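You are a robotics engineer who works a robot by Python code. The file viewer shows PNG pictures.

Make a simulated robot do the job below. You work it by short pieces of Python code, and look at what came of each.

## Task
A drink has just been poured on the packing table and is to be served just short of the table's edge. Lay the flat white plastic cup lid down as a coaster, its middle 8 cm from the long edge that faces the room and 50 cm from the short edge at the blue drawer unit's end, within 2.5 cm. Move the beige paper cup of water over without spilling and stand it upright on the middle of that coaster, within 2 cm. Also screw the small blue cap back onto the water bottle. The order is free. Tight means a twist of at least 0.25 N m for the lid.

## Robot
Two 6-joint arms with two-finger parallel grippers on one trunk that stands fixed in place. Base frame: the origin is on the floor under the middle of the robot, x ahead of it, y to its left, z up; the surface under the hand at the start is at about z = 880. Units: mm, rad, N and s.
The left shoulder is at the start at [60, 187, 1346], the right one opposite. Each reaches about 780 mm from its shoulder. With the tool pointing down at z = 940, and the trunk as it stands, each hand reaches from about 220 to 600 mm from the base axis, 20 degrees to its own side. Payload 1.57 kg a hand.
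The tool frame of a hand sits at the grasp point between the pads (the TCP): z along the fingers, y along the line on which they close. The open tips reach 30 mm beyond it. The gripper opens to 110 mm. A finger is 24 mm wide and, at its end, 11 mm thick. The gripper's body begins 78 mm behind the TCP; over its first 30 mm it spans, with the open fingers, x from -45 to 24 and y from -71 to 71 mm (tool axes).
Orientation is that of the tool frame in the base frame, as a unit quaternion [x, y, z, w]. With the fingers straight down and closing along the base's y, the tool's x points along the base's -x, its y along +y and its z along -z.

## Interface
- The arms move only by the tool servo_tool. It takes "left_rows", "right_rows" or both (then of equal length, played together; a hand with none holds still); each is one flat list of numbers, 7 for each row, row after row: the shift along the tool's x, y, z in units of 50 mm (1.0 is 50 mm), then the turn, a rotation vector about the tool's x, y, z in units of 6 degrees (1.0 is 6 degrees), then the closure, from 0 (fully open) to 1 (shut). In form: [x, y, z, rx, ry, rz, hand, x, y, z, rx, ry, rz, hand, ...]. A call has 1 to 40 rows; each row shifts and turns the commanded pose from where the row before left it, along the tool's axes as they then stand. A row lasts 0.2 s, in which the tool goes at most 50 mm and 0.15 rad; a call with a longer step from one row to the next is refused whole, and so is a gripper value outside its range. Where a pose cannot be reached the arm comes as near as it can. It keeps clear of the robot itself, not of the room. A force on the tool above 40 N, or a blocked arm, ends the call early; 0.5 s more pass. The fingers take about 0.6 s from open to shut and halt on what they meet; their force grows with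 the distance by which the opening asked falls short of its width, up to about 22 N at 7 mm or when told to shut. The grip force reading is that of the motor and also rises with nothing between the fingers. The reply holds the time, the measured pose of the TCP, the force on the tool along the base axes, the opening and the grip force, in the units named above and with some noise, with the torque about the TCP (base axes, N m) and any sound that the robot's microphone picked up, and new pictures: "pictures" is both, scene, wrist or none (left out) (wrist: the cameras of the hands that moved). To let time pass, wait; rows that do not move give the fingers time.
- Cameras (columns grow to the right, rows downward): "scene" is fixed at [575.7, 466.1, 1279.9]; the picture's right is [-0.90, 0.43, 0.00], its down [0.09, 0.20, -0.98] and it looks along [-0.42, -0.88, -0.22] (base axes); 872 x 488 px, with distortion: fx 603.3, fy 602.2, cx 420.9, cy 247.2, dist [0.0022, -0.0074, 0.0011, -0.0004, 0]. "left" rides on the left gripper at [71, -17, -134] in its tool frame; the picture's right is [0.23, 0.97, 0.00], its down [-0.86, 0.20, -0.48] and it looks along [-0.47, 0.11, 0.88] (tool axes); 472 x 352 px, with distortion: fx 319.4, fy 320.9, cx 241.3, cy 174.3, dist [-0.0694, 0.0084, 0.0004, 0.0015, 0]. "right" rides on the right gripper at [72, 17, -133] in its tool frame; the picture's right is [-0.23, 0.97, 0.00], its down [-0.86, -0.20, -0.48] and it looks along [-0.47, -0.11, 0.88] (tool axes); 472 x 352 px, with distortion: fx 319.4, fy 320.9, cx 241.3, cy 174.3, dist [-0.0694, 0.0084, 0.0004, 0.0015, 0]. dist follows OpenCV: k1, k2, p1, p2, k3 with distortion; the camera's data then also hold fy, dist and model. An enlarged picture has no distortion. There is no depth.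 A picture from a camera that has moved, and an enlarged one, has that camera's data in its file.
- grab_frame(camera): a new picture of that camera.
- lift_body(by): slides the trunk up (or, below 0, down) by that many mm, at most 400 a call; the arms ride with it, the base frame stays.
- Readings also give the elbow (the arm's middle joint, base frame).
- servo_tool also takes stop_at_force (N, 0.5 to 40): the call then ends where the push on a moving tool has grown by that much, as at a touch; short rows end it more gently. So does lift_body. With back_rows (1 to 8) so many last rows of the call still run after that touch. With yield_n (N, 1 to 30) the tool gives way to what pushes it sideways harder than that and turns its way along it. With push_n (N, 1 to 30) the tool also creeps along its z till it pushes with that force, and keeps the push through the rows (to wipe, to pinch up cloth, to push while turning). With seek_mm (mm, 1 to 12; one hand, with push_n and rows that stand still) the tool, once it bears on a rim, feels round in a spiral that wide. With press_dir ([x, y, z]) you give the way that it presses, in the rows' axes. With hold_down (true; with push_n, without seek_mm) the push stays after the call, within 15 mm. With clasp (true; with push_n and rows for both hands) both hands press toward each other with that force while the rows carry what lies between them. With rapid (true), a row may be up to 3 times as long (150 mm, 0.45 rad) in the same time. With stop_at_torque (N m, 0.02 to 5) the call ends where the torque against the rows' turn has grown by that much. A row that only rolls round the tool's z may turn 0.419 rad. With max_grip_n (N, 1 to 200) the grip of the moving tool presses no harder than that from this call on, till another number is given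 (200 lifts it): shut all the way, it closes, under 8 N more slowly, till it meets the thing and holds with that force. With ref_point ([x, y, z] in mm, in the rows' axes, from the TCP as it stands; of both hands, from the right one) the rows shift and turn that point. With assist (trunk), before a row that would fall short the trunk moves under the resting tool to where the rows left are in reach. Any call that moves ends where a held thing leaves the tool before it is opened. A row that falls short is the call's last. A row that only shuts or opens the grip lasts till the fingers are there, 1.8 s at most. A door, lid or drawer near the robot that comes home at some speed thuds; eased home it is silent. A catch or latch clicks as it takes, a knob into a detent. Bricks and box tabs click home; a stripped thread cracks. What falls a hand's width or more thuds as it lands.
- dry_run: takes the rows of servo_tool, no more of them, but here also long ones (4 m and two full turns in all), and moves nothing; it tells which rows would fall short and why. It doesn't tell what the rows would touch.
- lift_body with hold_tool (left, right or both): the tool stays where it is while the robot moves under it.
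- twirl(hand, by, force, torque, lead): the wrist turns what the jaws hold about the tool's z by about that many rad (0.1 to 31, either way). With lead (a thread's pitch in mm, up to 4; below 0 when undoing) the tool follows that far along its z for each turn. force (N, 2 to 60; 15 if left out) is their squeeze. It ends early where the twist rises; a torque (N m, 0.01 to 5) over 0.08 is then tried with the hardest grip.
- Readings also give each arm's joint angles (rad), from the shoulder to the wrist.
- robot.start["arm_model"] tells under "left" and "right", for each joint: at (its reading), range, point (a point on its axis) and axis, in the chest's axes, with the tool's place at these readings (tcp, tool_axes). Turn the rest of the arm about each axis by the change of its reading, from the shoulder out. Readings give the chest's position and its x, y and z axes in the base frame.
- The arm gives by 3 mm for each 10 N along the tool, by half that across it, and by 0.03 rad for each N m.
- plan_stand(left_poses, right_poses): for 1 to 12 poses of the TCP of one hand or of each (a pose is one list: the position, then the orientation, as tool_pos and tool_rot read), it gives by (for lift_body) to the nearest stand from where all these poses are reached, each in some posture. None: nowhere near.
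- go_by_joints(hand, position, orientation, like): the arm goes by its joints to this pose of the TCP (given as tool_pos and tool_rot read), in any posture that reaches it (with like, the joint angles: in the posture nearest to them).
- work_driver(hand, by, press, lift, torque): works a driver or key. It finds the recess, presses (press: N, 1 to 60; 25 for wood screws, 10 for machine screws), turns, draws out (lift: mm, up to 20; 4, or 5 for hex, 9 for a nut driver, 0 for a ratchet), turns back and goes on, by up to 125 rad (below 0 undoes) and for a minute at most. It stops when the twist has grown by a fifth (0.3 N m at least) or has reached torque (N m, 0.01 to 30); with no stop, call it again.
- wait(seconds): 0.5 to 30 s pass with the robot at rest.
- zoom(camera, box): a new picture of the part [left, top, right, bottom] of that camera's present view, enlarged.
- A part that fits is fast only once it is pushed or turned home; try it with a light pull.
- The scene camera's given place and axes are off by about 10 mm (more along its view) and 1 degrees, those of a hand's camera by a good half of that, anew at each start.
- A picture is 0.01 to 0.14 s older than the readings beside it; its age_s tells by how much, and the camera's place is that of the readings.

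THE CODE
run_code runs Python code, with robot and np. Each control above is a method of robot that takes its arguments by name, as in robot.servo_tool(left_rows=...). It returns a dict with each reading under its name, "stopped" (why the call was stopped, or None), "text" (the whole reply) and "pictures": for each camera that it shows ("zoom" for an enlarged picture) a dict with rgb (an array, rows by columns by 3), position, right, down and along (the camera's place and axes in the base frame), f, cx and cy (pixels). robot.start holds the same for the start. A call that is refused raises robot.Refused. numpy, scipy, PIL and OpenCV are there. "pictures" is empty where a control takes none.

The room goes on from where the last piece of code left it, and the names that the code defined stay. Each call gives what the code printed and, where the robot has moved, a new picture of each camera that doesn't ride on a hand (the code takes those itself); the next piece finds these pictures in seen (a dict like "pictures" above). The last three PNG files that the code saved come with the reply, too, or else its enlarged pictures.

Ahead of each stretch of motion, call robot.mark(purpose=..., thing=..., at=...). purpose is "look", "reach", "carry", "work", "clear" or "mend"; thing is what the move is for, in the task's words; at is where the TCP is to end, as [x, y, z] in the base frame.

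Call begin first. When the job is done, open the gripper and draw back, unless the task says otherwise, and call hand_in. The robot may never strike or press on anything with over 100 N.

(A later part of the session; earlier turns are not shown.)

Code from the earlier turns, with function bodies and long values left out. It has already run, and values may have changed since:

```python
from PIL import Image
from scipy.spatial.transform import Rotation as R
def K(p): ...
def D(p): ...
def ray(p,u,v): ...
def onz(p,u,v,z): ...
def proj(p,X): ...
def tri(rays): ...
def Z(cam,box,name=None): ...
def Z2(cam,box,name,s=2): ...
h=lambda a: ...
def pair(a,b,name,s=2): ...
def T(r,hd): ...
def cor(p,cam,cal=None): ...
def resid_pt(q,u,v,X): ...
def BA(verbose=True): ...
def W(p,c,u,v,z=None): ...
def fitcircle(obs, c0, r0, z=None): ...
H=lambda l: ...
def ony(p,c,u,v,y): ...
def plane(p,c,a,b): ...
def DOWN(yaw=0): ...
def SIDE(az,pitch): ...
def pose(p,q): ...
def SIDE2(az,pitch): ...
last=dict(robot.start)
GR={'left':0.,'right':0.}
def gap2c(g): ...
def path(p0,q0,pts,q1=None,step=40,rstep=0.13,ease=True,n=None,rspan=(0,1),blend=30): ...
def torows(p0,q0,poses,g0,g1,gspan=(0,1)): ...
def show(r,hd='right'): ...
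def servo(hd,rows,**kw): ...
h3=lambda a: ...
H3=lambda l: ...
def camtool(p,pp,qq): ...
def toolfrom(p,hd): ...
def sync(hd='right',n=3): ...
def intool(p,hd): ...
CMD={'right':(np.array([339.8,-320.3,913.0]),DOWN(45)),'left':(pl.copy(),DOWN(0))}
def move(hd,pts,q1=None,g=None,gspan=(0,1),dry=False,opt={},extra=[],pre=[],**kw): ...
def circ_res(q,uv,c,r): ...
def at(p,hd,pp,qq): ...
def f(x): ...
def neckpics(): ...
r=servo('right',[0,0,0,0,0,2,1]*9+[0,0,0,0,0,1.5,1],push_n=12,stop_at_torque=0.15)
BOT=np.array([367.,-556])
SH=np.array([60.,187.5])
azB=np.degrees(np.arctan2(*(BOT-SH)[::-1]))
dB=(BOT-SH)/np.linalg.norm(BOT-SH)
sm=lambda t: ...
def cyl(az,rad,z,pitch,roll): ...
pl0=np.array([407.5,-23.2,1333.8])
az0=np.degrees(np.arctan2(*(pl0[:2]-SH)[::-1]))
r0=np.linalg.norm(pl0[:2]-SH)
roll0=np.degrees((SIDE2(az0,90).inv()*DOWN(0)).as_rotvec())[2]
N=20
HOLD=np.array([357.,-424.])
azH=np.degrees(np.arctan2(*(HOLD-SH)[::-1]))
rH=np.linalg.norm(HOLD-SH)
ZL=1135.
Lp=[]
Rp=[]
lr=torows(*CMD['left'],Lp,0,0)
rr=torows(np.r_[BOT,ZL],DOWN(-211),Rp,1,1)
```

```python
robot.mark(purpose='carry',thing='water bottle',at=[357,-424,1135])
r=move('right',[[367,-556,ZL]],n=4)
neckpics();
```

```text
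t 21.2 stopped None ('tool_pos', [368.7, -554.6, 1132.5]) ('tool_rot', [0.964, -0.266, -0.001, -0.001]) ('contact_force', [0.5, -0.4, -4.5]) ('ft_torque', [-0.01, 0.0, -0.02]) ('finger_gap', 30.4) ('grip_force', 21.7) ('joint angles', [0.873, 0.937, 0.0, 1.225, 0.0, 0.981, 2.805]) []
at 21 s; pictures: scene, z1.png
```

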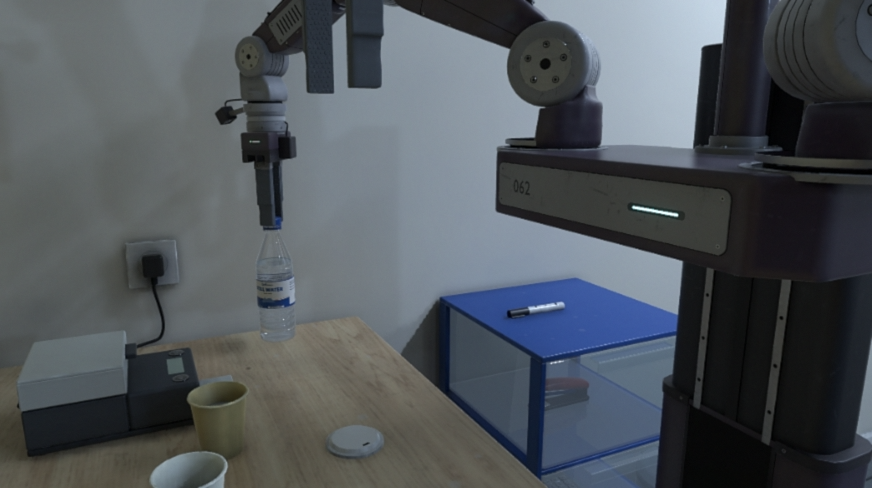

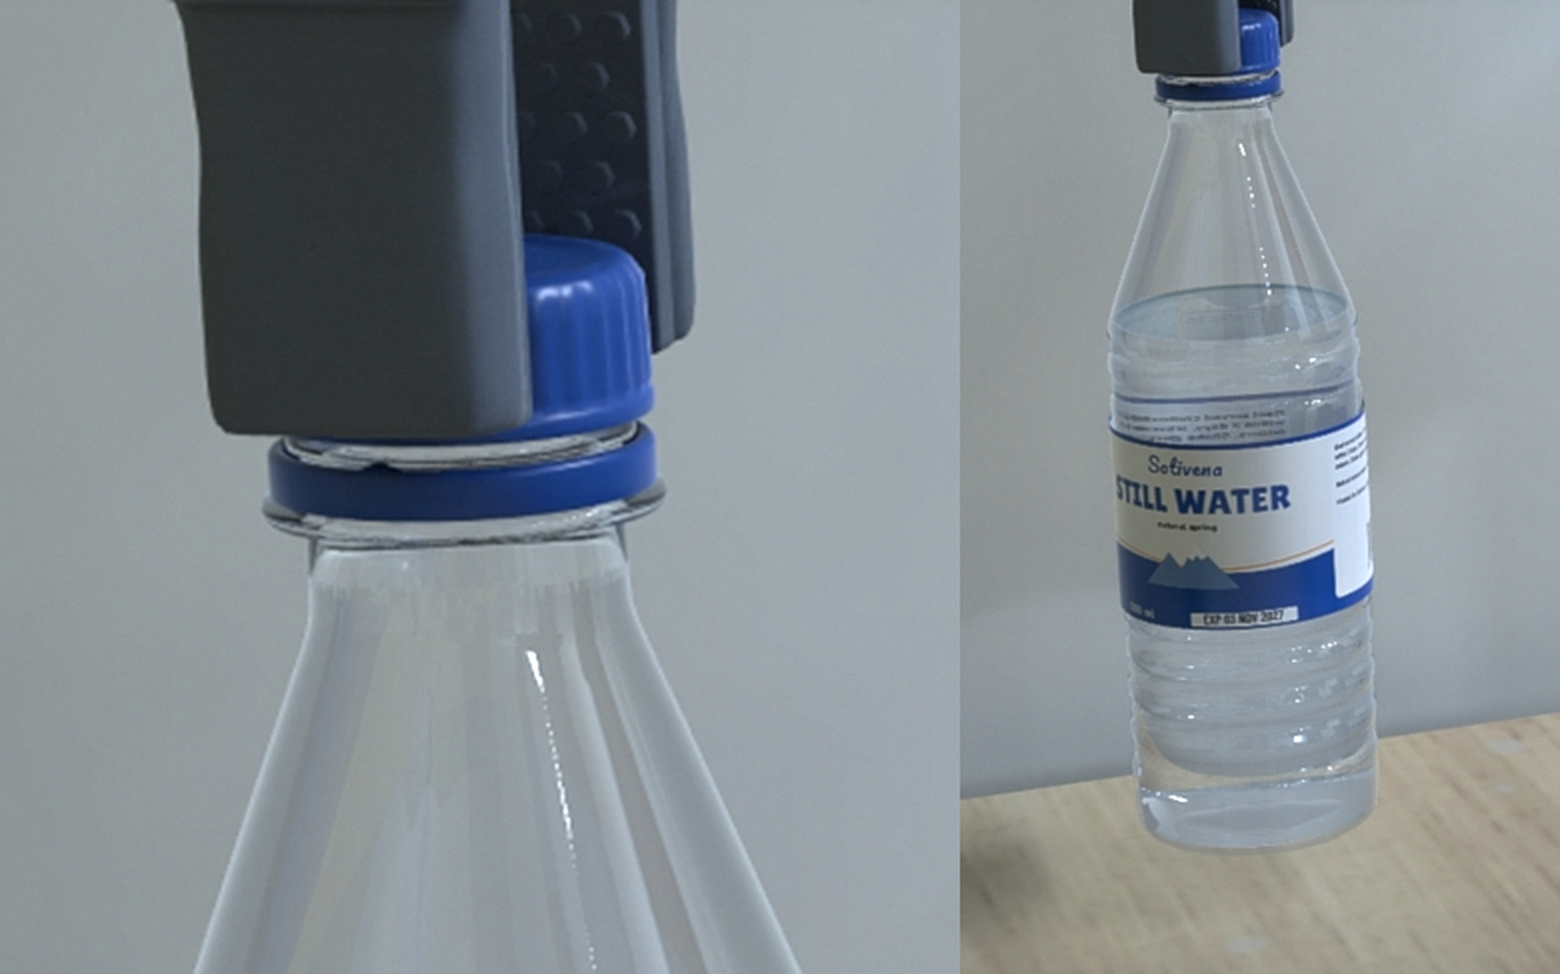

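```python
robot.mark(purpose='carry',thing='water bottle',at=[357,-424,1135])
r=robot.servo_tool(left_rows=lr,right_rows=rr); last.update(r); show(r,'left'); show(r,'right'); print(r['chest position'])
CMD['left']=Lp[-1][:2]; CMD['right']=Rp[-1][:2]
print(CMD['left'][0],CMD['left'][1].as_quat())
F=robot.grab_frame(camera='left')['pictures']['left']; Image.fromarray(F['rgb']).resize((944,704),Image.LANCZOS).save('z1.png')
sF=Z2('scene',[230,200,400,385],'z2')
```

```text
t 26.3 stopped None ('tool_pos', [351.7, -416.2, 999.2]) ('tool_rot', [0.452, 0.722, -0.279, 0.443]) ('contact_force', [0.4, 0.0, 0.9]) ('ft_torque', [0.02, 0.0, -0.01]) ('finger_gap', 109.9) ('grip_force', 0.1) ('joint angles', [-1.121, 1.611, 0.0, 0.946, -0.002, -0.518, 0.003]) []
t 26.3 stopped None ('tool_pos', [357.1, -423.9, 1130.6]) ('tool_rot', [0.766, 0.642, -0.002, -0.001]) ('contact_force', [-0.2, -1.2, -4.2]) ('ft_torque', [0.02, -0.02, 0.01]) ('finger_gap', 30.4) ('grip_force', 21.8) ('joint angles', [0.665, 0.641, 0.0, 1.847, -0.007, 0.653, 1.089]) []
[2.1, -3.8, 1346.4]
[ 353.942 -417.703  999.   ] [-0.452 -0.723  0.277 -0.443]
at 26 s; pictures: scene, z1.png, z2.png
```

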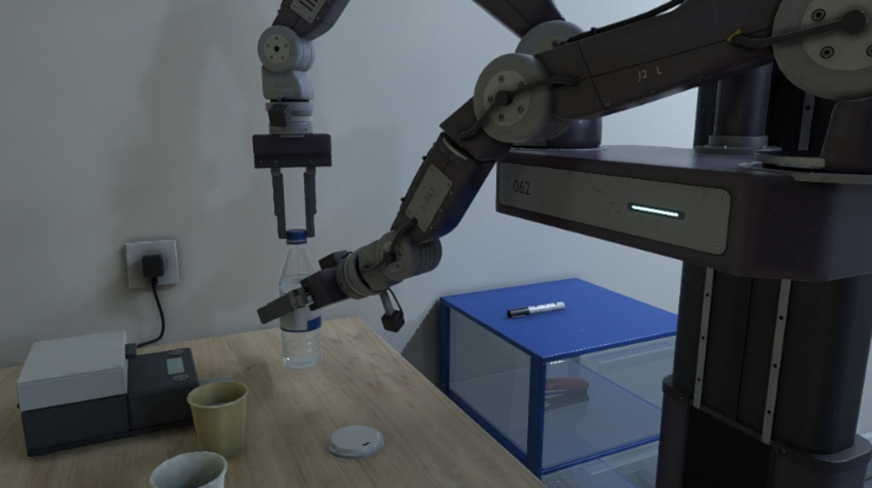

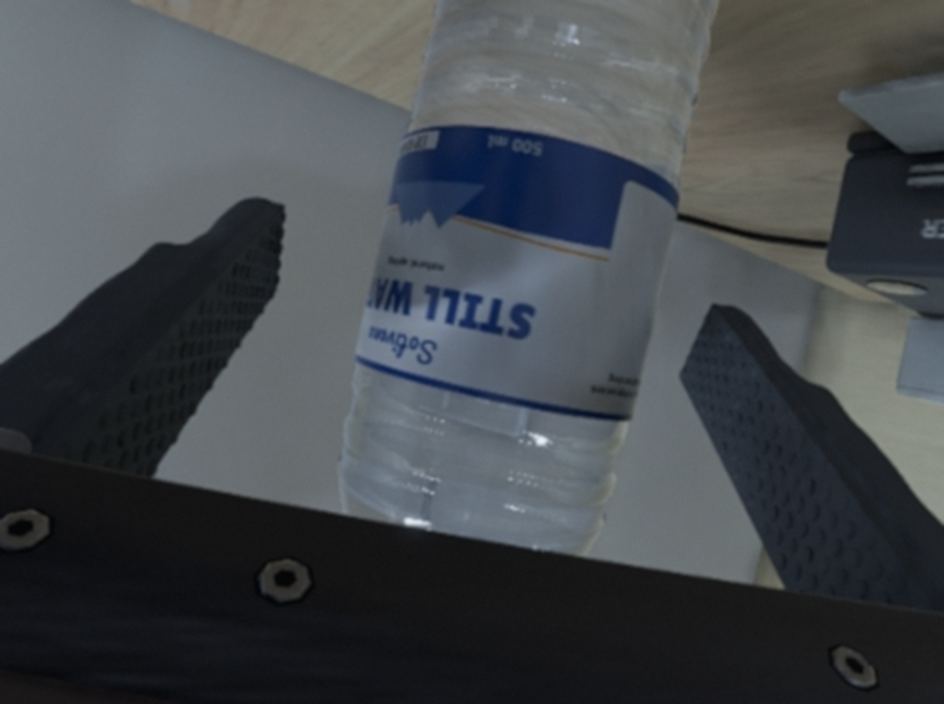

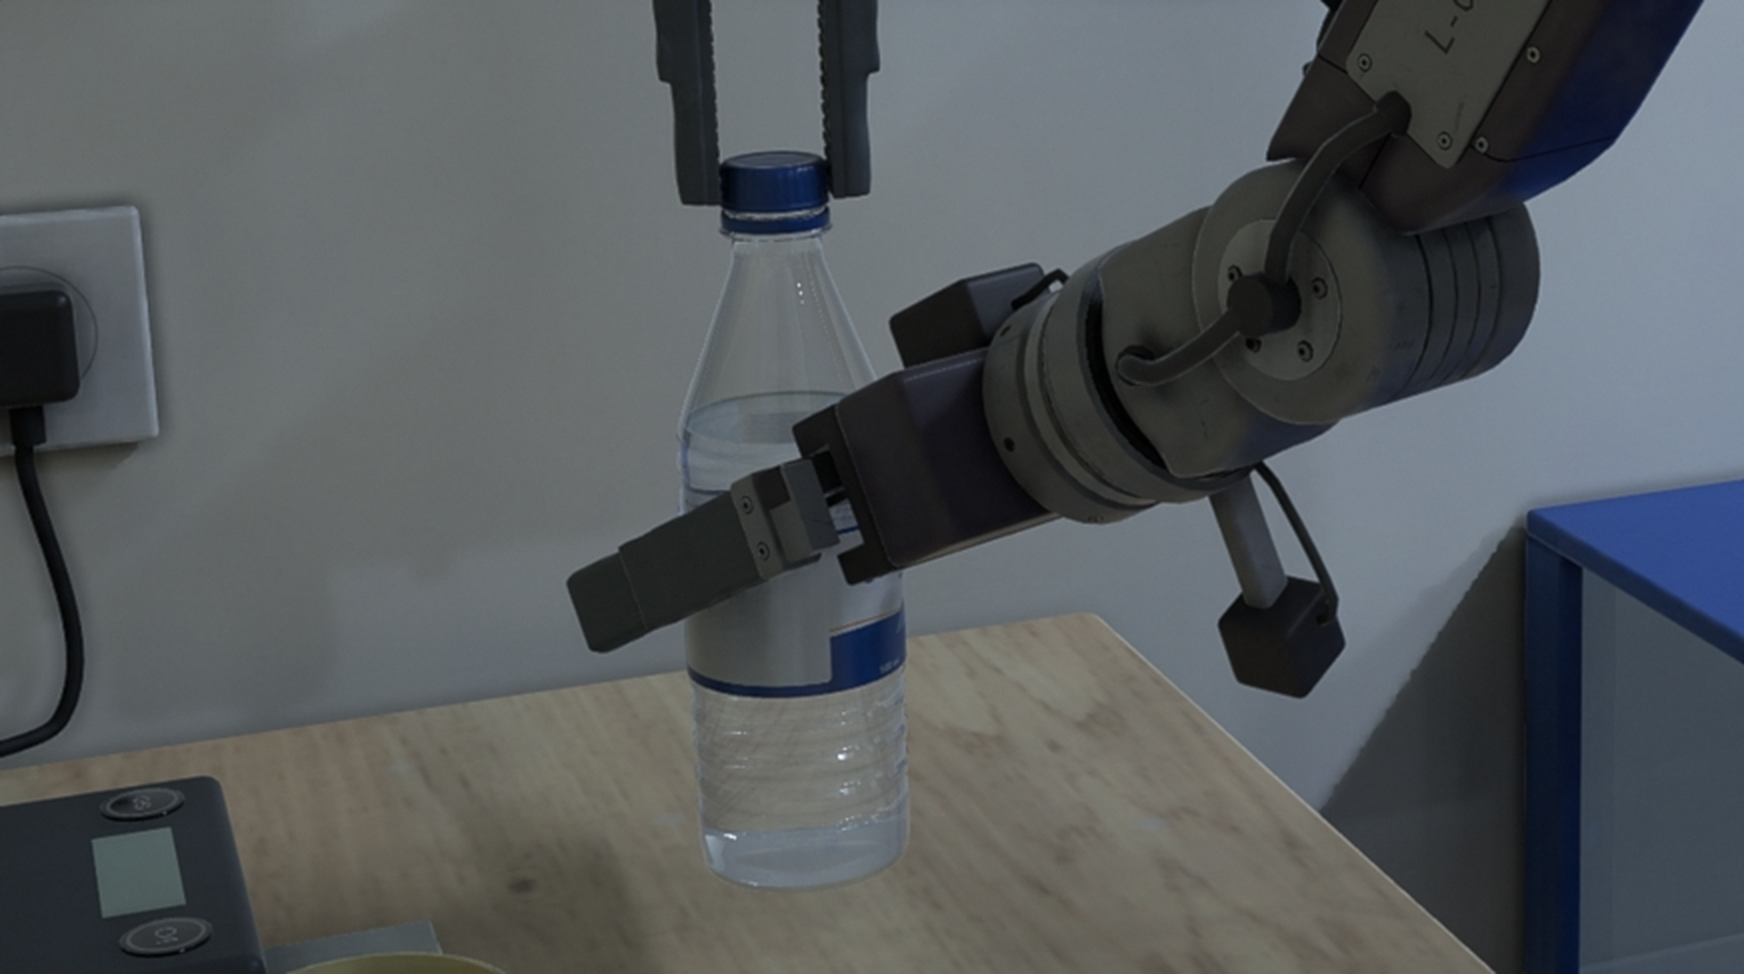

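```python
Ft=cor(intool(F,'left'),'left'); ys=[]
for a,b in (((409,133),(680,200)),((356,360),(631,418))):
    o,d1=ray(Ft,h(a[0]),h(a[1]));o,d2=ray(Ft,h(b[0]),h(b[1]));m=(d1+d2)/np.linalg.norm(d1+d2)
    c=o+m*32.3/np.sin(np.arccos(d1@d2)/2); print(c); ys.append(c[1])
dy=float(np.mean(ys))
if abs(dy)<5:
    robot.mark(purpose='reach',thing='water bottle',at=[354,-418,999])
    p0,q0=CMD['left']
    r=move('left',[p0+q0.apply([0,dy,0])],g=gap2c(80),n=2,extra=[0,0,0,0,0,0,1],opt=dict(max_grip_n=16)); show(r,'right')
    F=robot.grab_frame(camera='left')['pictures']['left']; Image.fromarray(F['rgb']).resize((944,704),Image.LANCZOS).save('z1.png')
    sF=Z2('scene',[268,215,323,262],'z2',1)
    wF=Z2('right',[170,90,300,180],'z3',2)
```

```text
[34.361  3.147 31.911]
[-13.179   2.153   6.869]
t 28.8 stopped None ('tool_pos', [354.1, -415.0, 1000.6]) ('tool_rot', [0.454, 0.723, -0.276, 0.442]) ('contact_force', [-2.1, -0.7, 0.4]) ('ft_torque', [0.03, -0.12, 0.02]) ('finger_gap', 60.6) ('grip_force', 12.2) ('joint angles', [-1.115, 1.602, 0.0, 0.955, -0.005, -0.515, 0.0]) []
t 28.8 stopped None ('tool_pos', [357.5, -423.9, 1130.8]) ('tool_rot', [0.768, 0.641, 0.0, 0.001]) ('contact_force', [2.3, 0.6, -4.4]) ('ft_torque', [0.09, -0.1, -0.01]) ('finger_gap', 30.4) ('grip_force', 21.9) ('joint angles', [0.667, 0.641, 0.0, 1.848, -0.002, 0.651, 1.084]) []
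at 29 s; pictures: scene, z1.png, z2.png, z3.png
```

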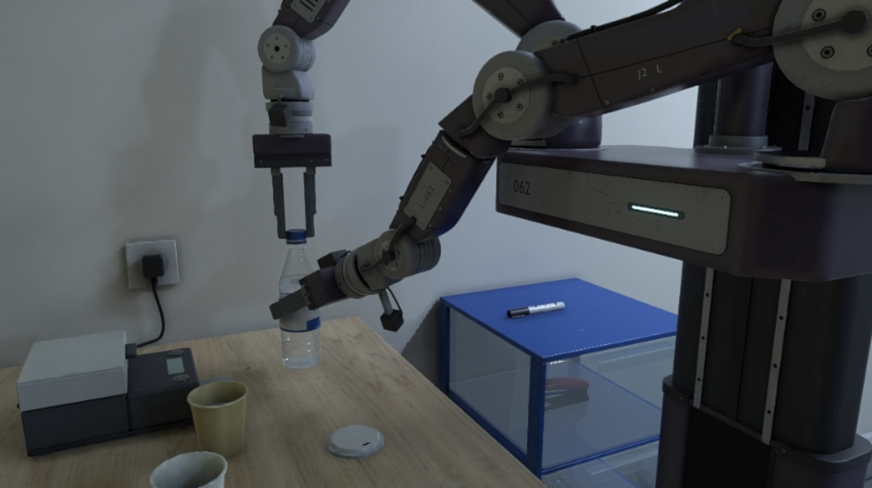

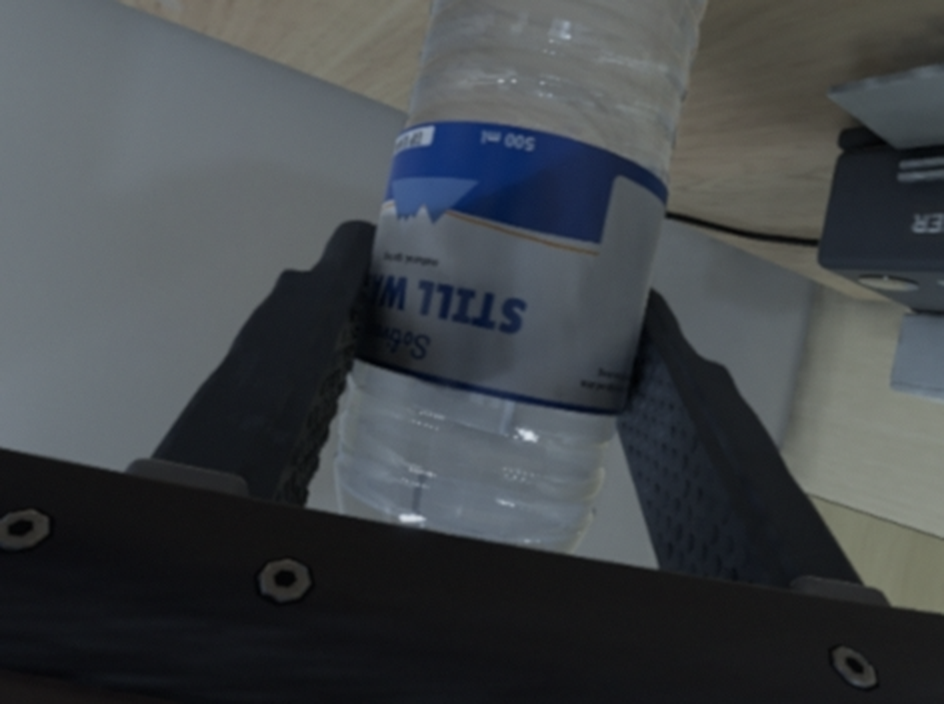

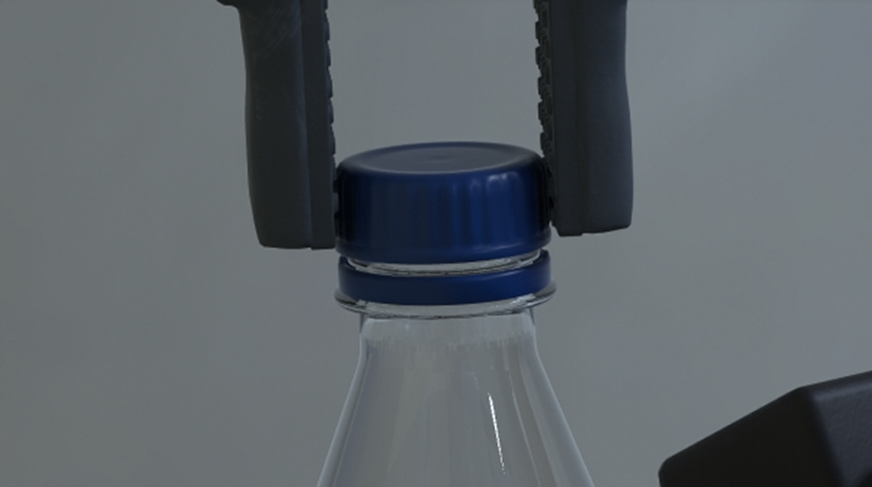

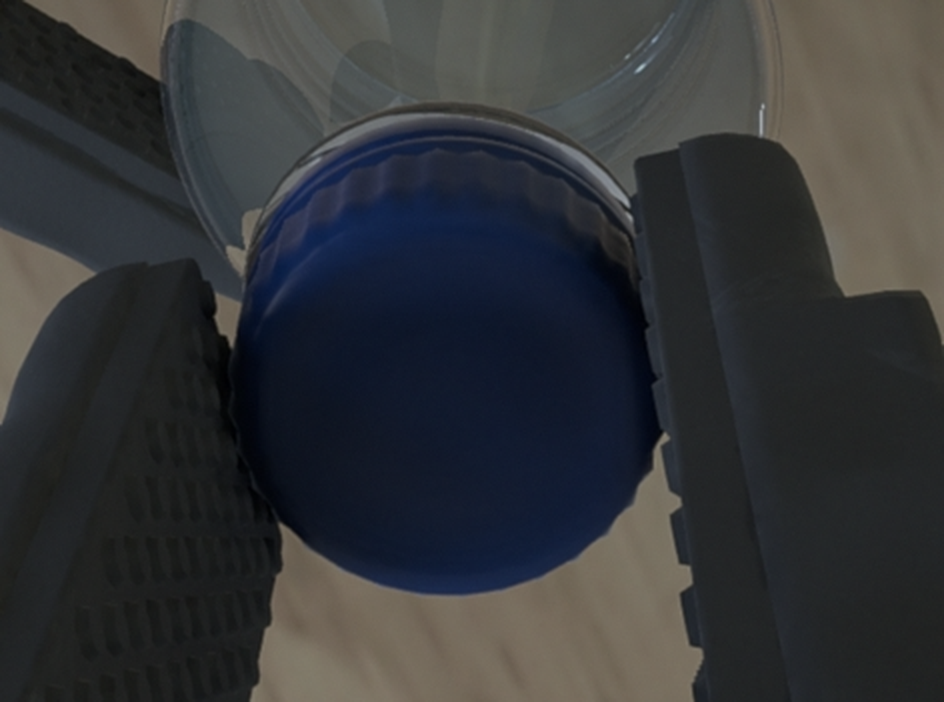

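```python
robot.mark(purpose='work',thing='small blue cap',at=[357,-424,1130])
r=servo('right',[0,0,0.035/50,0,0,4/6,1]*15,stop_at_torque=0.42); show(r,'left')
print(r['text'].split('right_elbow')[1])
F2=robot.grab_frame(camera='left')['pictures']['left']; Image.fromarray(F2['rgb']).resize((944,704),Image.LANCZOS).save('z1.png')
sF2=Z2('scene',[268,215,323,262],'z2',1)
wF2=Z2('right',[170,90,300,180],'z3',2)
```

```text
t 30.8 stopped stopped in row 4 (right hand): the torque grew by the amount asked; the commanded pose is now the measured one ('tool_pos', [357.3, -423.8, 1131.0]) ('tool_rot', [0.835, 0.551, 0.0, -0.001]) ('contact_force', [1.4, -0.2, -4.6]) ('ft_torque', [0.02, -0.04, -0.15]) ('finger_gap', 30.4) ('grip_force', 22.0) ('joint angles', [0.667, 0.642, 0.0, 1.847, 0.0, 0.653, 1.309]) []
t 30.8 stopped stopped in row 4 (right hand): the torque grew by the amount asked; the commanded pose is now the measured one ('tool_pos', [354.1, -415.0, 999.4]) ('tool_rot', [0.457, 0.721, -0.277, 0.441]) ('contact_force', [-0.9, 0.2, -0.3]) ('ft_torque', [0.03, -0.07, 0.12]) ('finger_gap', 60.2) ('grip_force', 12.0) ('joint angles', [-1.112, 1.606, 0.0, 0.949, -0.026, -0.511, 0.012]) []
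: [216.3, -310.7, 1554.9]
right joints allow a turn about the tool's z of: [1.571, -4.189]
trunk travel left (down, up): [-874.0, 116.0]
chest position: [2.1, -3.8, 1346.4]
chest axes: [[1.0, 0.0, -0.0012], [0.0, 1.0, 0.0026], [0.0012, -0.0026, 1.0]]
stopped in row 4 (right hand): the torque grew by the amount asked; the commanded pose is now the measured one
at 31 s; pictures: scene, z1.png, z2.png, z3.png
```

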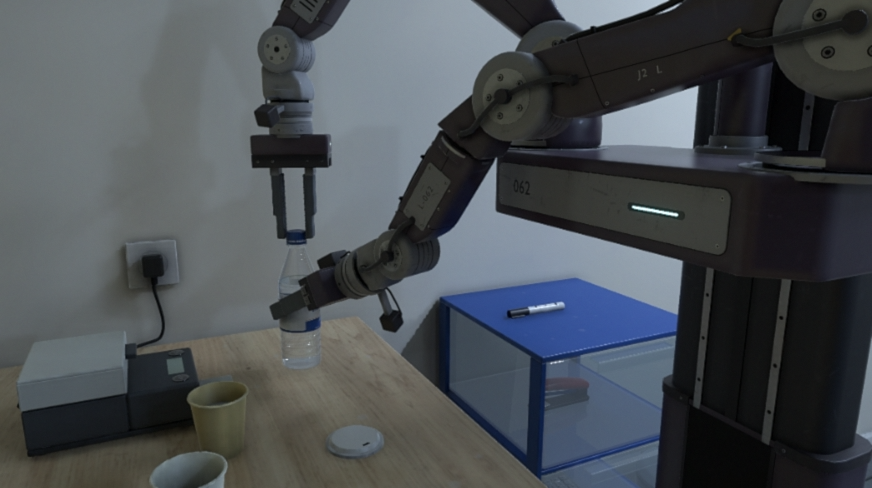

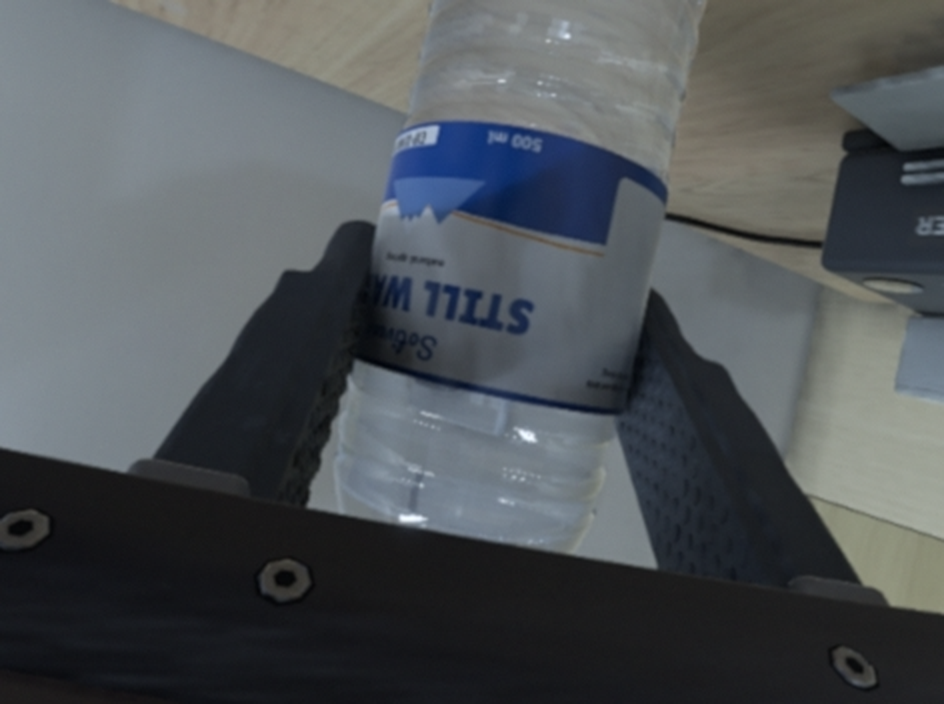

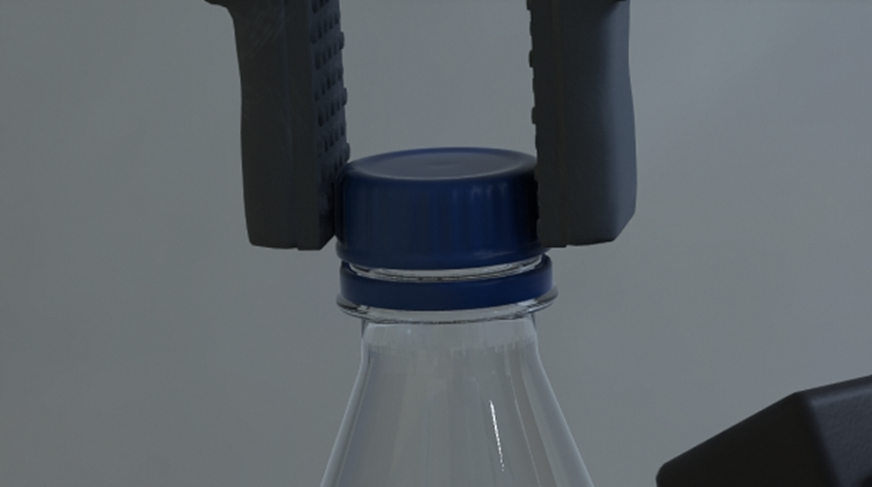

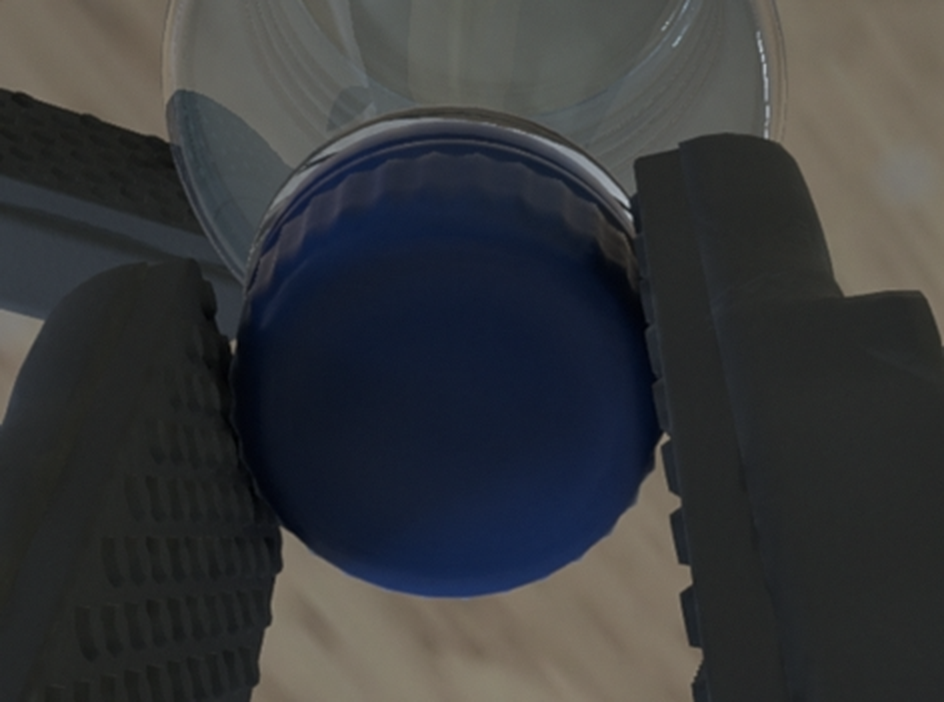

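```python
r=servo('right',[0,0,0,0,0,1/6,1]*4); show(r,'left')
print(r['text'].split('right_elbow')[1])
F3=robot.grab_frame(camera='left')['pictures']['left']; Image.fromarray(F3['rgb']).resize((944,704),Image.LANCZOS).save('z1.png')
sF3=Z2('scene',[268,215,323,262],'z2',1)
wF3=Z2('right',[170,90,300,180],'z3',2)
```

```text
t 31.9 stopped None ('tool_pos', [357.1, -424.0, 1131.3]) ('tool_rot', [0.848, 0.53, -0.002, -0.002]) ('contact_force', [0.1, -1.3, -4.0]) ('ft_torque', [-0.01, 0.02, 0.44]) ('finger_gap', 30.4) ('grip_force', 22.3) ('joint angles', [0.665, 0.644, 0.0, 1.841, -0.003, 0.658, 1.36]) []
t 31.9 stopped None ('tool_pos', [352.6, -415.4, 999.5]) ('tool_rot', [0.463, 0.718, -0.283, 0.437]) ('contact_force', [1.0, 0.8, 0.3]) ('ft_torque', [-0.06, 0.08, -0.43]) ('finger_gap', 60.2) ('grip_force', 11.9) ('joint angles', [-1.103, 1.606, 0.0, 0.949, -0.08, -0.511, 0.051]) []
: [216.3, -310.7, 1554.9]
right joints allow a turn about the tool's z of: [1.571, -4.363]
trunk travel left (down, up): [-874.0, 116.0]
chest position: [2.0, -3.8, 1346.4]
chest axes: [[1.0, 0.0, -0.0011], [0.0, 1.0, 0.0025], [0.0011, -0.0025, 1.0]]
at 32 s; pictures: scene, z1.png, z2.png, z3.png
```

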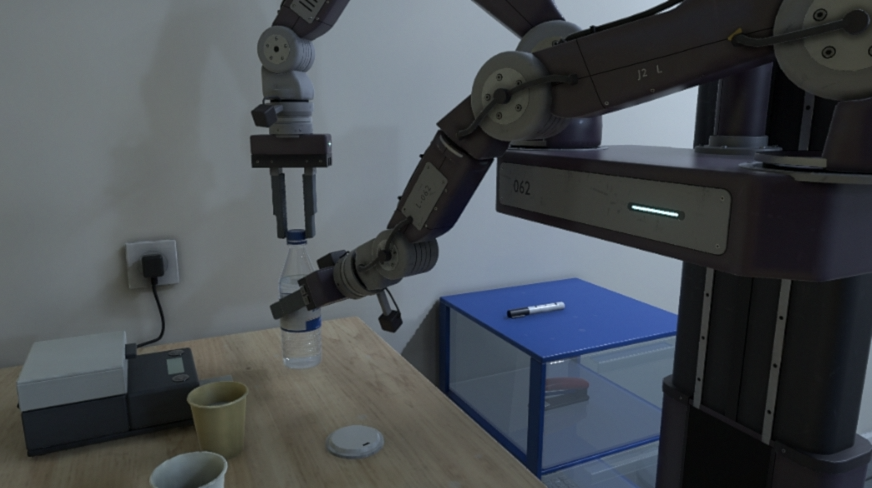

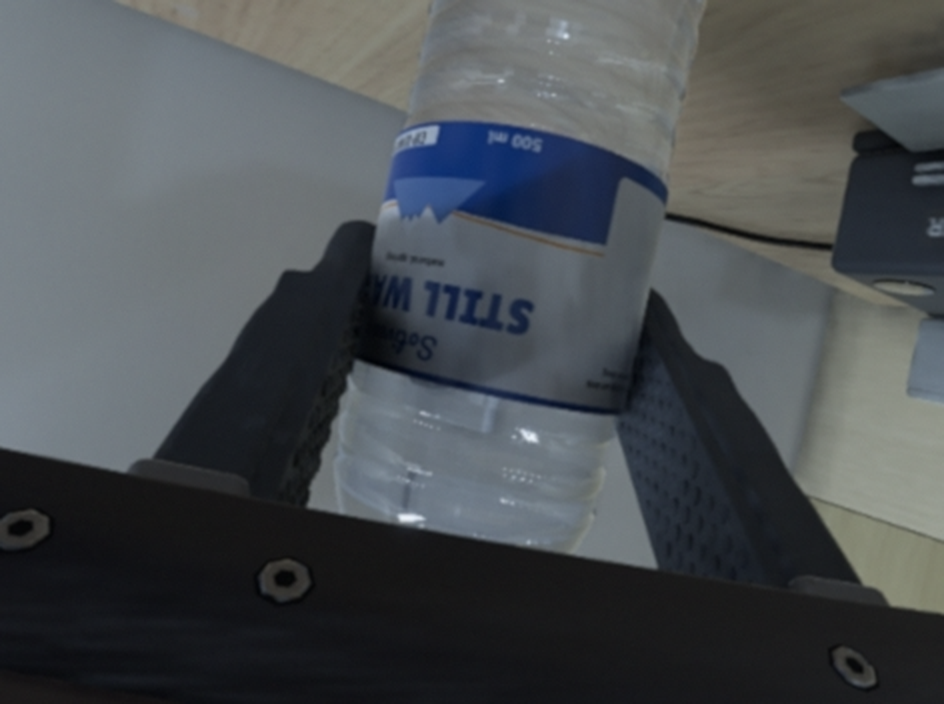

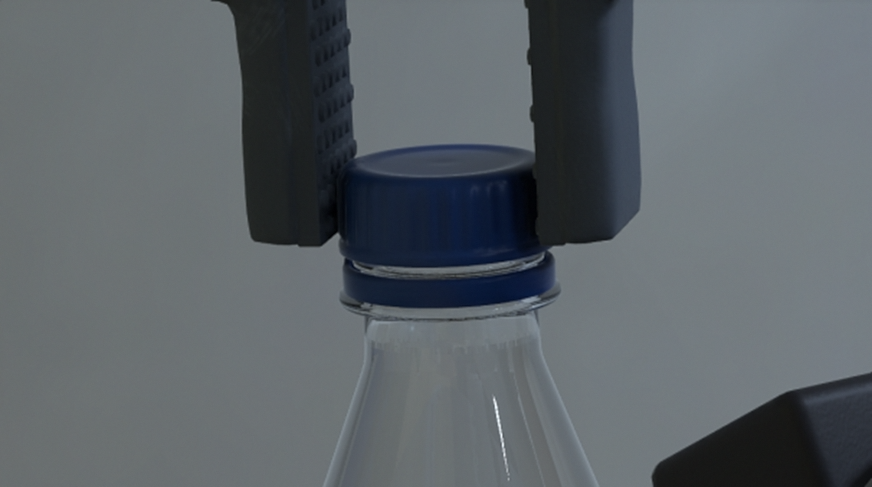

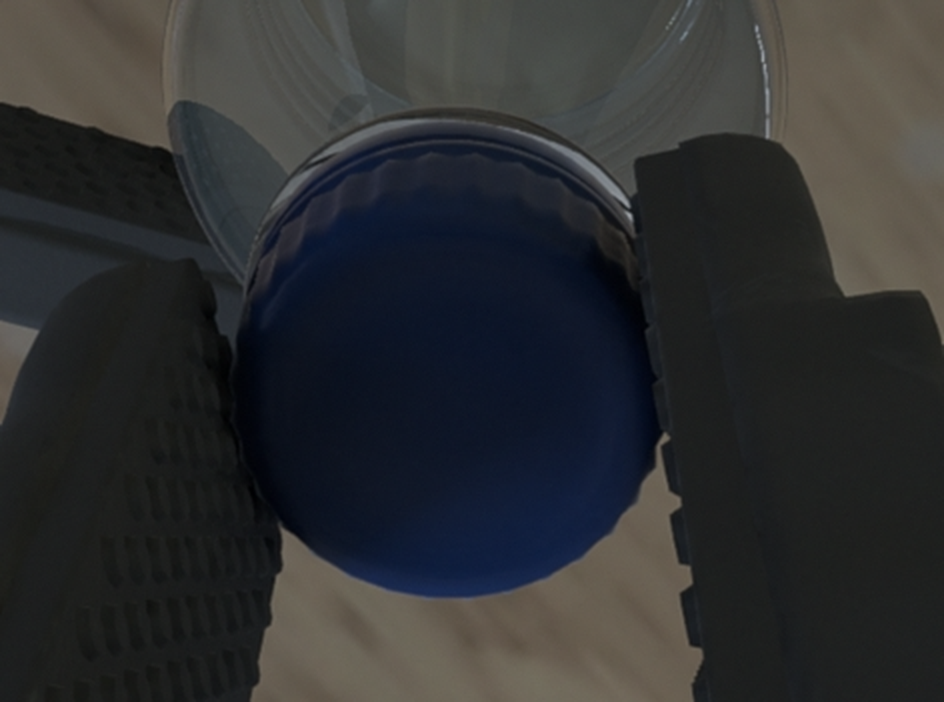

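```python
CMD['right']=(np.array([357.2,-423.9,1131.]),DOWN(-117.2))
LID=np.array([352.6,-182.3]); azL=np.degrees(np.arctan2(*(LID-SH)[::-1])); rL=np.linalg.norm(LID-SH)
TGT=np.array([188.+80,-645.+500])
pL0,qL0=CMD['left']; off=pL0-cyl(azH,rH-7,999,27,0)[0]
N=14;Lp=[];Rp=[]
for i in range(1,N+1):
    t=i/N
    p,q=cyl(azH+(azL-azH)*sm((t-.35)/.65),rH-7+(rL-rH+7)*sm(t/.95),999+(950-999)*sm((t-.4)/.6),27+63*sm(t/.95),0)
    Lp.append((p+off*(1-sm(t)),q,t))
    xy=CMD['right'][0][:2]+(BOT-CMD['right'][0][:2])*sm(t/.9)
    Rp.append((np.r_[xy,1131-7*sm((t-.7)/.3)],DOWN(-117.2-43*sm(t/.9)),t))
go=gap2c(100)
lr=[0,0,0,0,0,0,go]+torows(pL0,qL0,Lp,go,go); rr=[0,0,0,0,0,0,1.]+torows(*CMD['right'],Rp,1,1)
for x in (lr,rr):
    a=np.array(x).reshape(-1,7); print(np.linalg.norm(a[:,:3],axis=1).max()*50,np.radians(np.linalg.norm(a[:,3:6],axis=1).max()*6))
pe,qe,_=Lp[-1]
more=torows(pe,qe,[(np.r_[LID,911],qe,1),(np.r_[LID,930],qe,1),(np.r_[TGT,930],qe,1),(np.r_[TGT,911],qe,1)],go,go)
txt=robot.dry_run(left_rows=lr+more,right_rows=rr+[0,0,0,0,0,0,1.]*4)['text']; print(txt)
if txt.startswith('every row'):
    robot.mark(purpose='carry',thing='water bottle',at=[367,-556,1115])
    r=robot.servo_tool(left_rows=lr,right_rows=rr); last.update(r); show(r,'left'); show(r,'right'); GR['left']=go
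    CMD['left']=Lp[-1][:2]; CMD['right']=Rp[-1][:2]
    neckpics()
```

```text
28.604928240706734 0.12541665474659622
15.720404290861481 0.08906660582914674
left hand would fall short: row 8 (row 8: the arm can't take that pose from this posture; short by 8.0 mm and 0.052 rad; another posture of the arm reaches the last pose; with assist the robot looks for a place from which the rows are in reach)
at 32 s; pictures: scene
```

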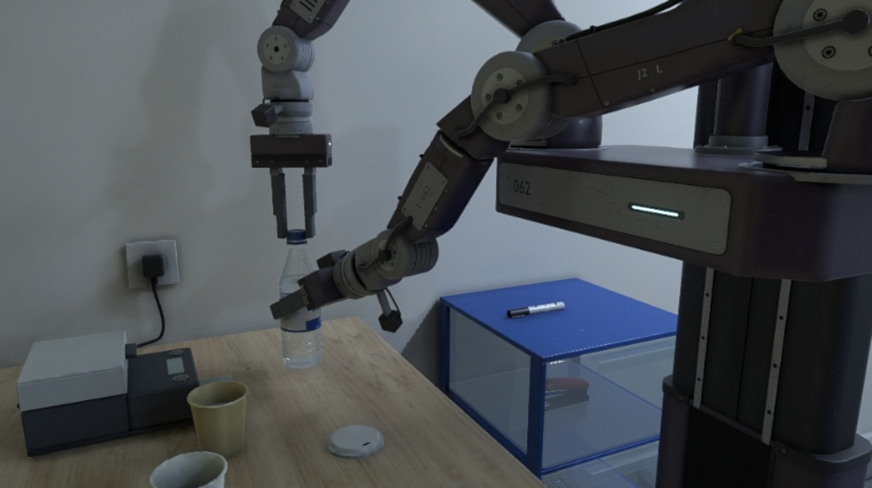

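```python
robot.mark(purpose='clear',thing='water bottle',at=[float(v) for v in pL0])
r=servo('left',[0,0,0,0,0,0,go]); show(r,'right')
lr=lr[7:];rr=rr[7:]
txt=robot.dry_run(left_rows=lr+more,right_rows=rr+[0,0,0,0,0,0,1.]*4)['text']; print(txt)
```

```text
t 32.6 stopped None ('tool_pos', [352.6, -415.5, 999.6]) ('tool_rot', [0.459, 0.719, -0.281, 0.44]) ('contact_force', [0.0, 0.1, 0.0]) ('ft_torque', [0.0, 0.02, 0.02]) ('finger_gap', 100.1) ('grip_force', 0.0) ('joint angles', [-1.11, 1.606, 0.0, 0.951, -0.04, -0.517, 0.023]) []
t 32.6 stopped None ('tool_pos', [357.2, -423.9, 1131.0]) ('tool_rot', [0.851, 0.525, -0.001, -0.002]) ('contact_force', [0.8, 0.3, -4.5]) ('ft_torque', [0.0, 0.0, -0.01]) ('finger_gap', 30.6) ('grip_force', 22.2) ('joint angles', [0.667, 0.644, 0.0, 1.843, -0.002, 0.658, 1.372]) []
left hand would fall short: row 7 (row 7: the arm can't take that pose from this posture; short by 9.0 mm and 0.052 rad; another posture of the arm reaches the last pose; with assist the robot looks for a place from which the rows are in reach)
at 33 s; pictures: scene
```

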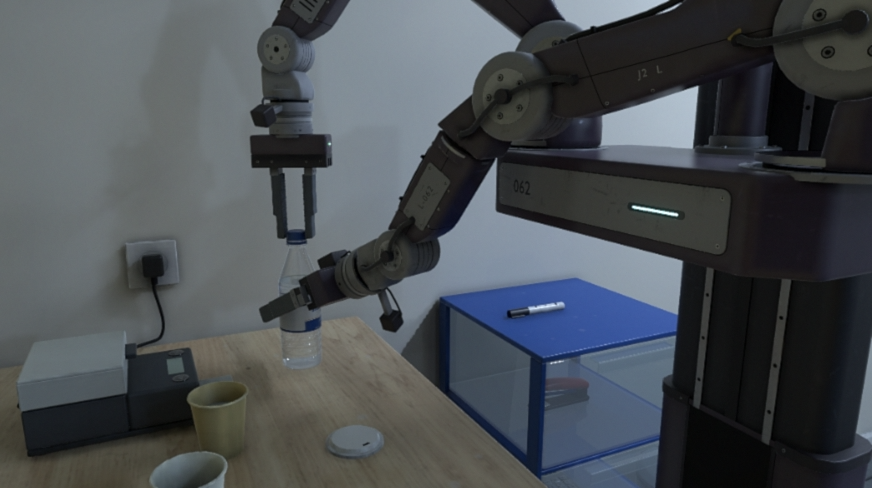

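```python
pm,qm=T(last,'left'); sync('left',1); pm2,qm2=T(last,'left')
pL0=(pm+pm2)/2; qL0=R.concatenate([qm,qm2]).mean()
pn,qn=cyl(azH,rH-7,999,27,0); off=pL0-pn; roff=(qn.inv()*qL0).as_rotvec(); print(off,roff)
Lp=[]
for i in range(1,N+1):
    t=i/N
    p,q=cyl(azH+(azL-azH)*sm((t-.35)/.65),rH-7+(rL-rH+7)*sm(t/.95),999+(950-999)*sm((t-.4)/.6),27+63*sm(t/.95),0)
    k=1-sm(t/.25); Lp.append((p+off*k,q*R.from_rotvec(roff*k),t))
lr=torows(pL0,qL0,Lp,go,go)
txt=robot.dry_run(left_rows=lr+more,right_rows=rr+[0,0,0,0,0,0,1.]*4)['text']; print(txt)
if txt.startswith('every row'):
    robot.mark(purpose='carry',thing='water bottle',at=[367,-556,1115])
    r=robot.servo_tool(left_rows=lr,right_rows=rr); last.update(r); show(r,'left'); show(r,'right'); GR['left']=go
    CMD['left']=Lp[-1][:2]; CMD['right']=Rp[-1][:2]
    neckpics()
    G=robot.grab_frame(camera='left')['pictures']['left']; Image.fromarray(G['rgb']).resize((944,704),Image.LANCZOS).save('z2.png')
```

```text
sync [ 354.06 -417.68 1002.8 ] [0. 0. 0.] [ 0.46   0.719 -0.279  0.441]
[-0.613  1.114  2.199] [0.015 0.002 0.009]
every row is in reach
t 35.7 stopped None ('tool_pos', [353.0, -180.2, 950.3]) ('tool_rot', [0.437, 0.9, 0.0, 0.0]) ('contact_force', [-0.3, -0.7, -0.3]) ('ft_torque', [0.03, -0.02, 0.03]) ('finger_gap', 100.1) ('grip_force', 0.0) ('joint angles', [-0.897, 1.365, 0.0, 1.119, 0.002, 0.656, -0.007]) []
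t 35.7 stopped None ('tool_pos', [368.3, -555.7, 1124.4]) ('tool_rot', [0.984, 0.178, -0.001, -0.001]) ('contact_force', [0.1, 0.7, -3.7]) ('ft_torque', [-0.05, 0.01, -0.02]) ('finger_gap', 30.6) ('grip_force', 21.9) ('joint angles', [0.871, 0.949, 0.0, 1.23, -0.003, 0.962, 1.916]) []
at 36 s; pictures: scene, z1.png, z2.png
```

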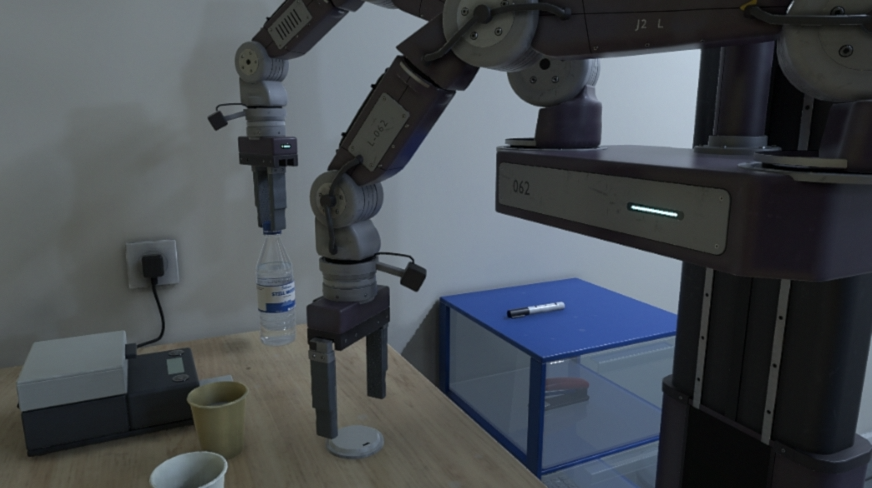

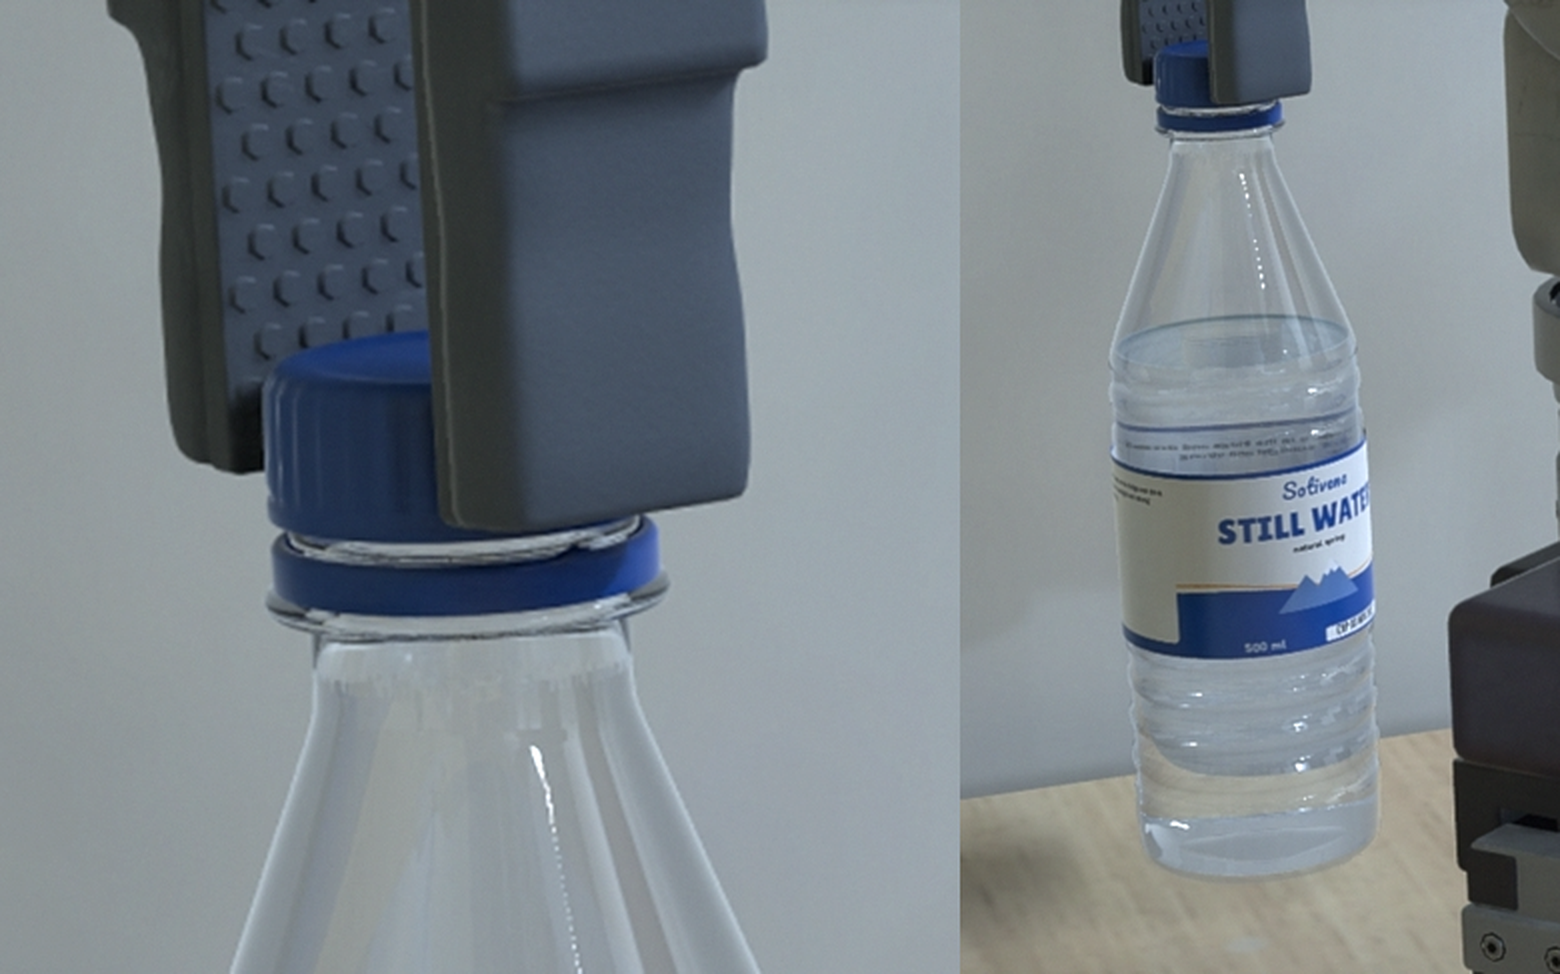

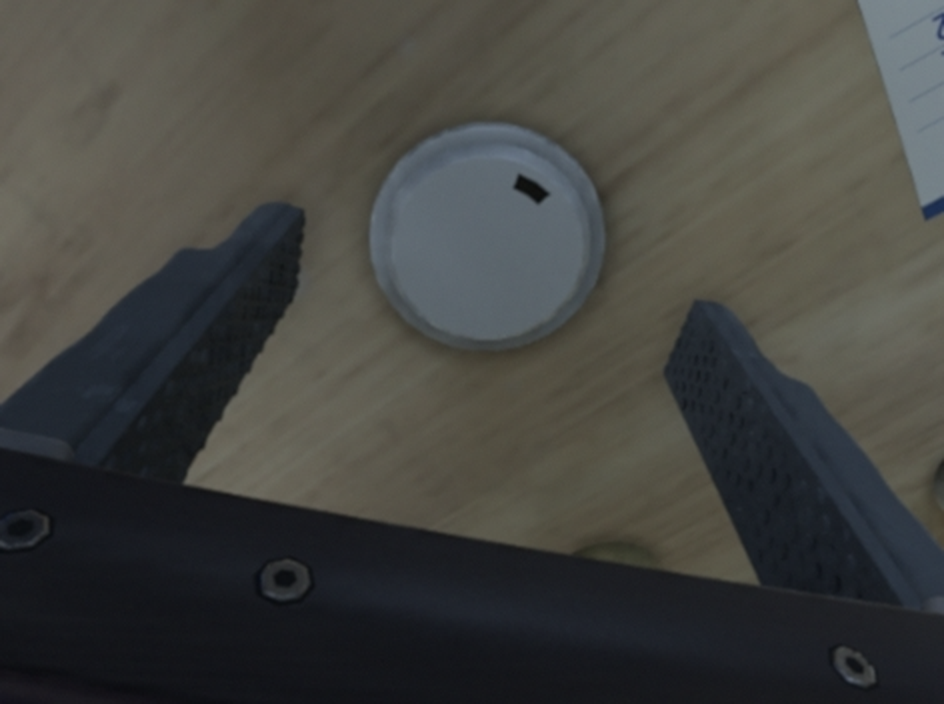

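```python
p0,_=CMD['right']
r=move('right',[p0+[0,0,-9.3]],n=5,opt=dict(stop_at_force=8))
neckpics()
print('lid in tool',fitcircle([('left',intool(G,'left'),H([(369,240),(606,235),(487,122),(490,351),(403,157),(571,153),(405,320),(572,318)]))],[0,0,67],36.7,z=67))
sG=Z2('scene',[300,385,410,470],'z2')
```

```text
t 37.0 stopped None ('tool_pos', [367.9, -555.7, 1116.6]) ('tool_rot', [0.984, 0.178, 0.0, -0.001]) ('contact_force', [-0.2, 0.5, -0.5]) ('ft_torque', [0.03, 0.01, 0.0]) ('finger_gap', 30.6) ('grip_force', 21.6) ('joint angles', [0.873, 0.965, 0.0, 1.23, -0.003, 0.944, 1.915]) []
lid in tool (array([-0.2, -1.9, 67. , 36.7]), np.float64(0.36))
at 37 s; pictures: scene, z1.png, z2.png
```

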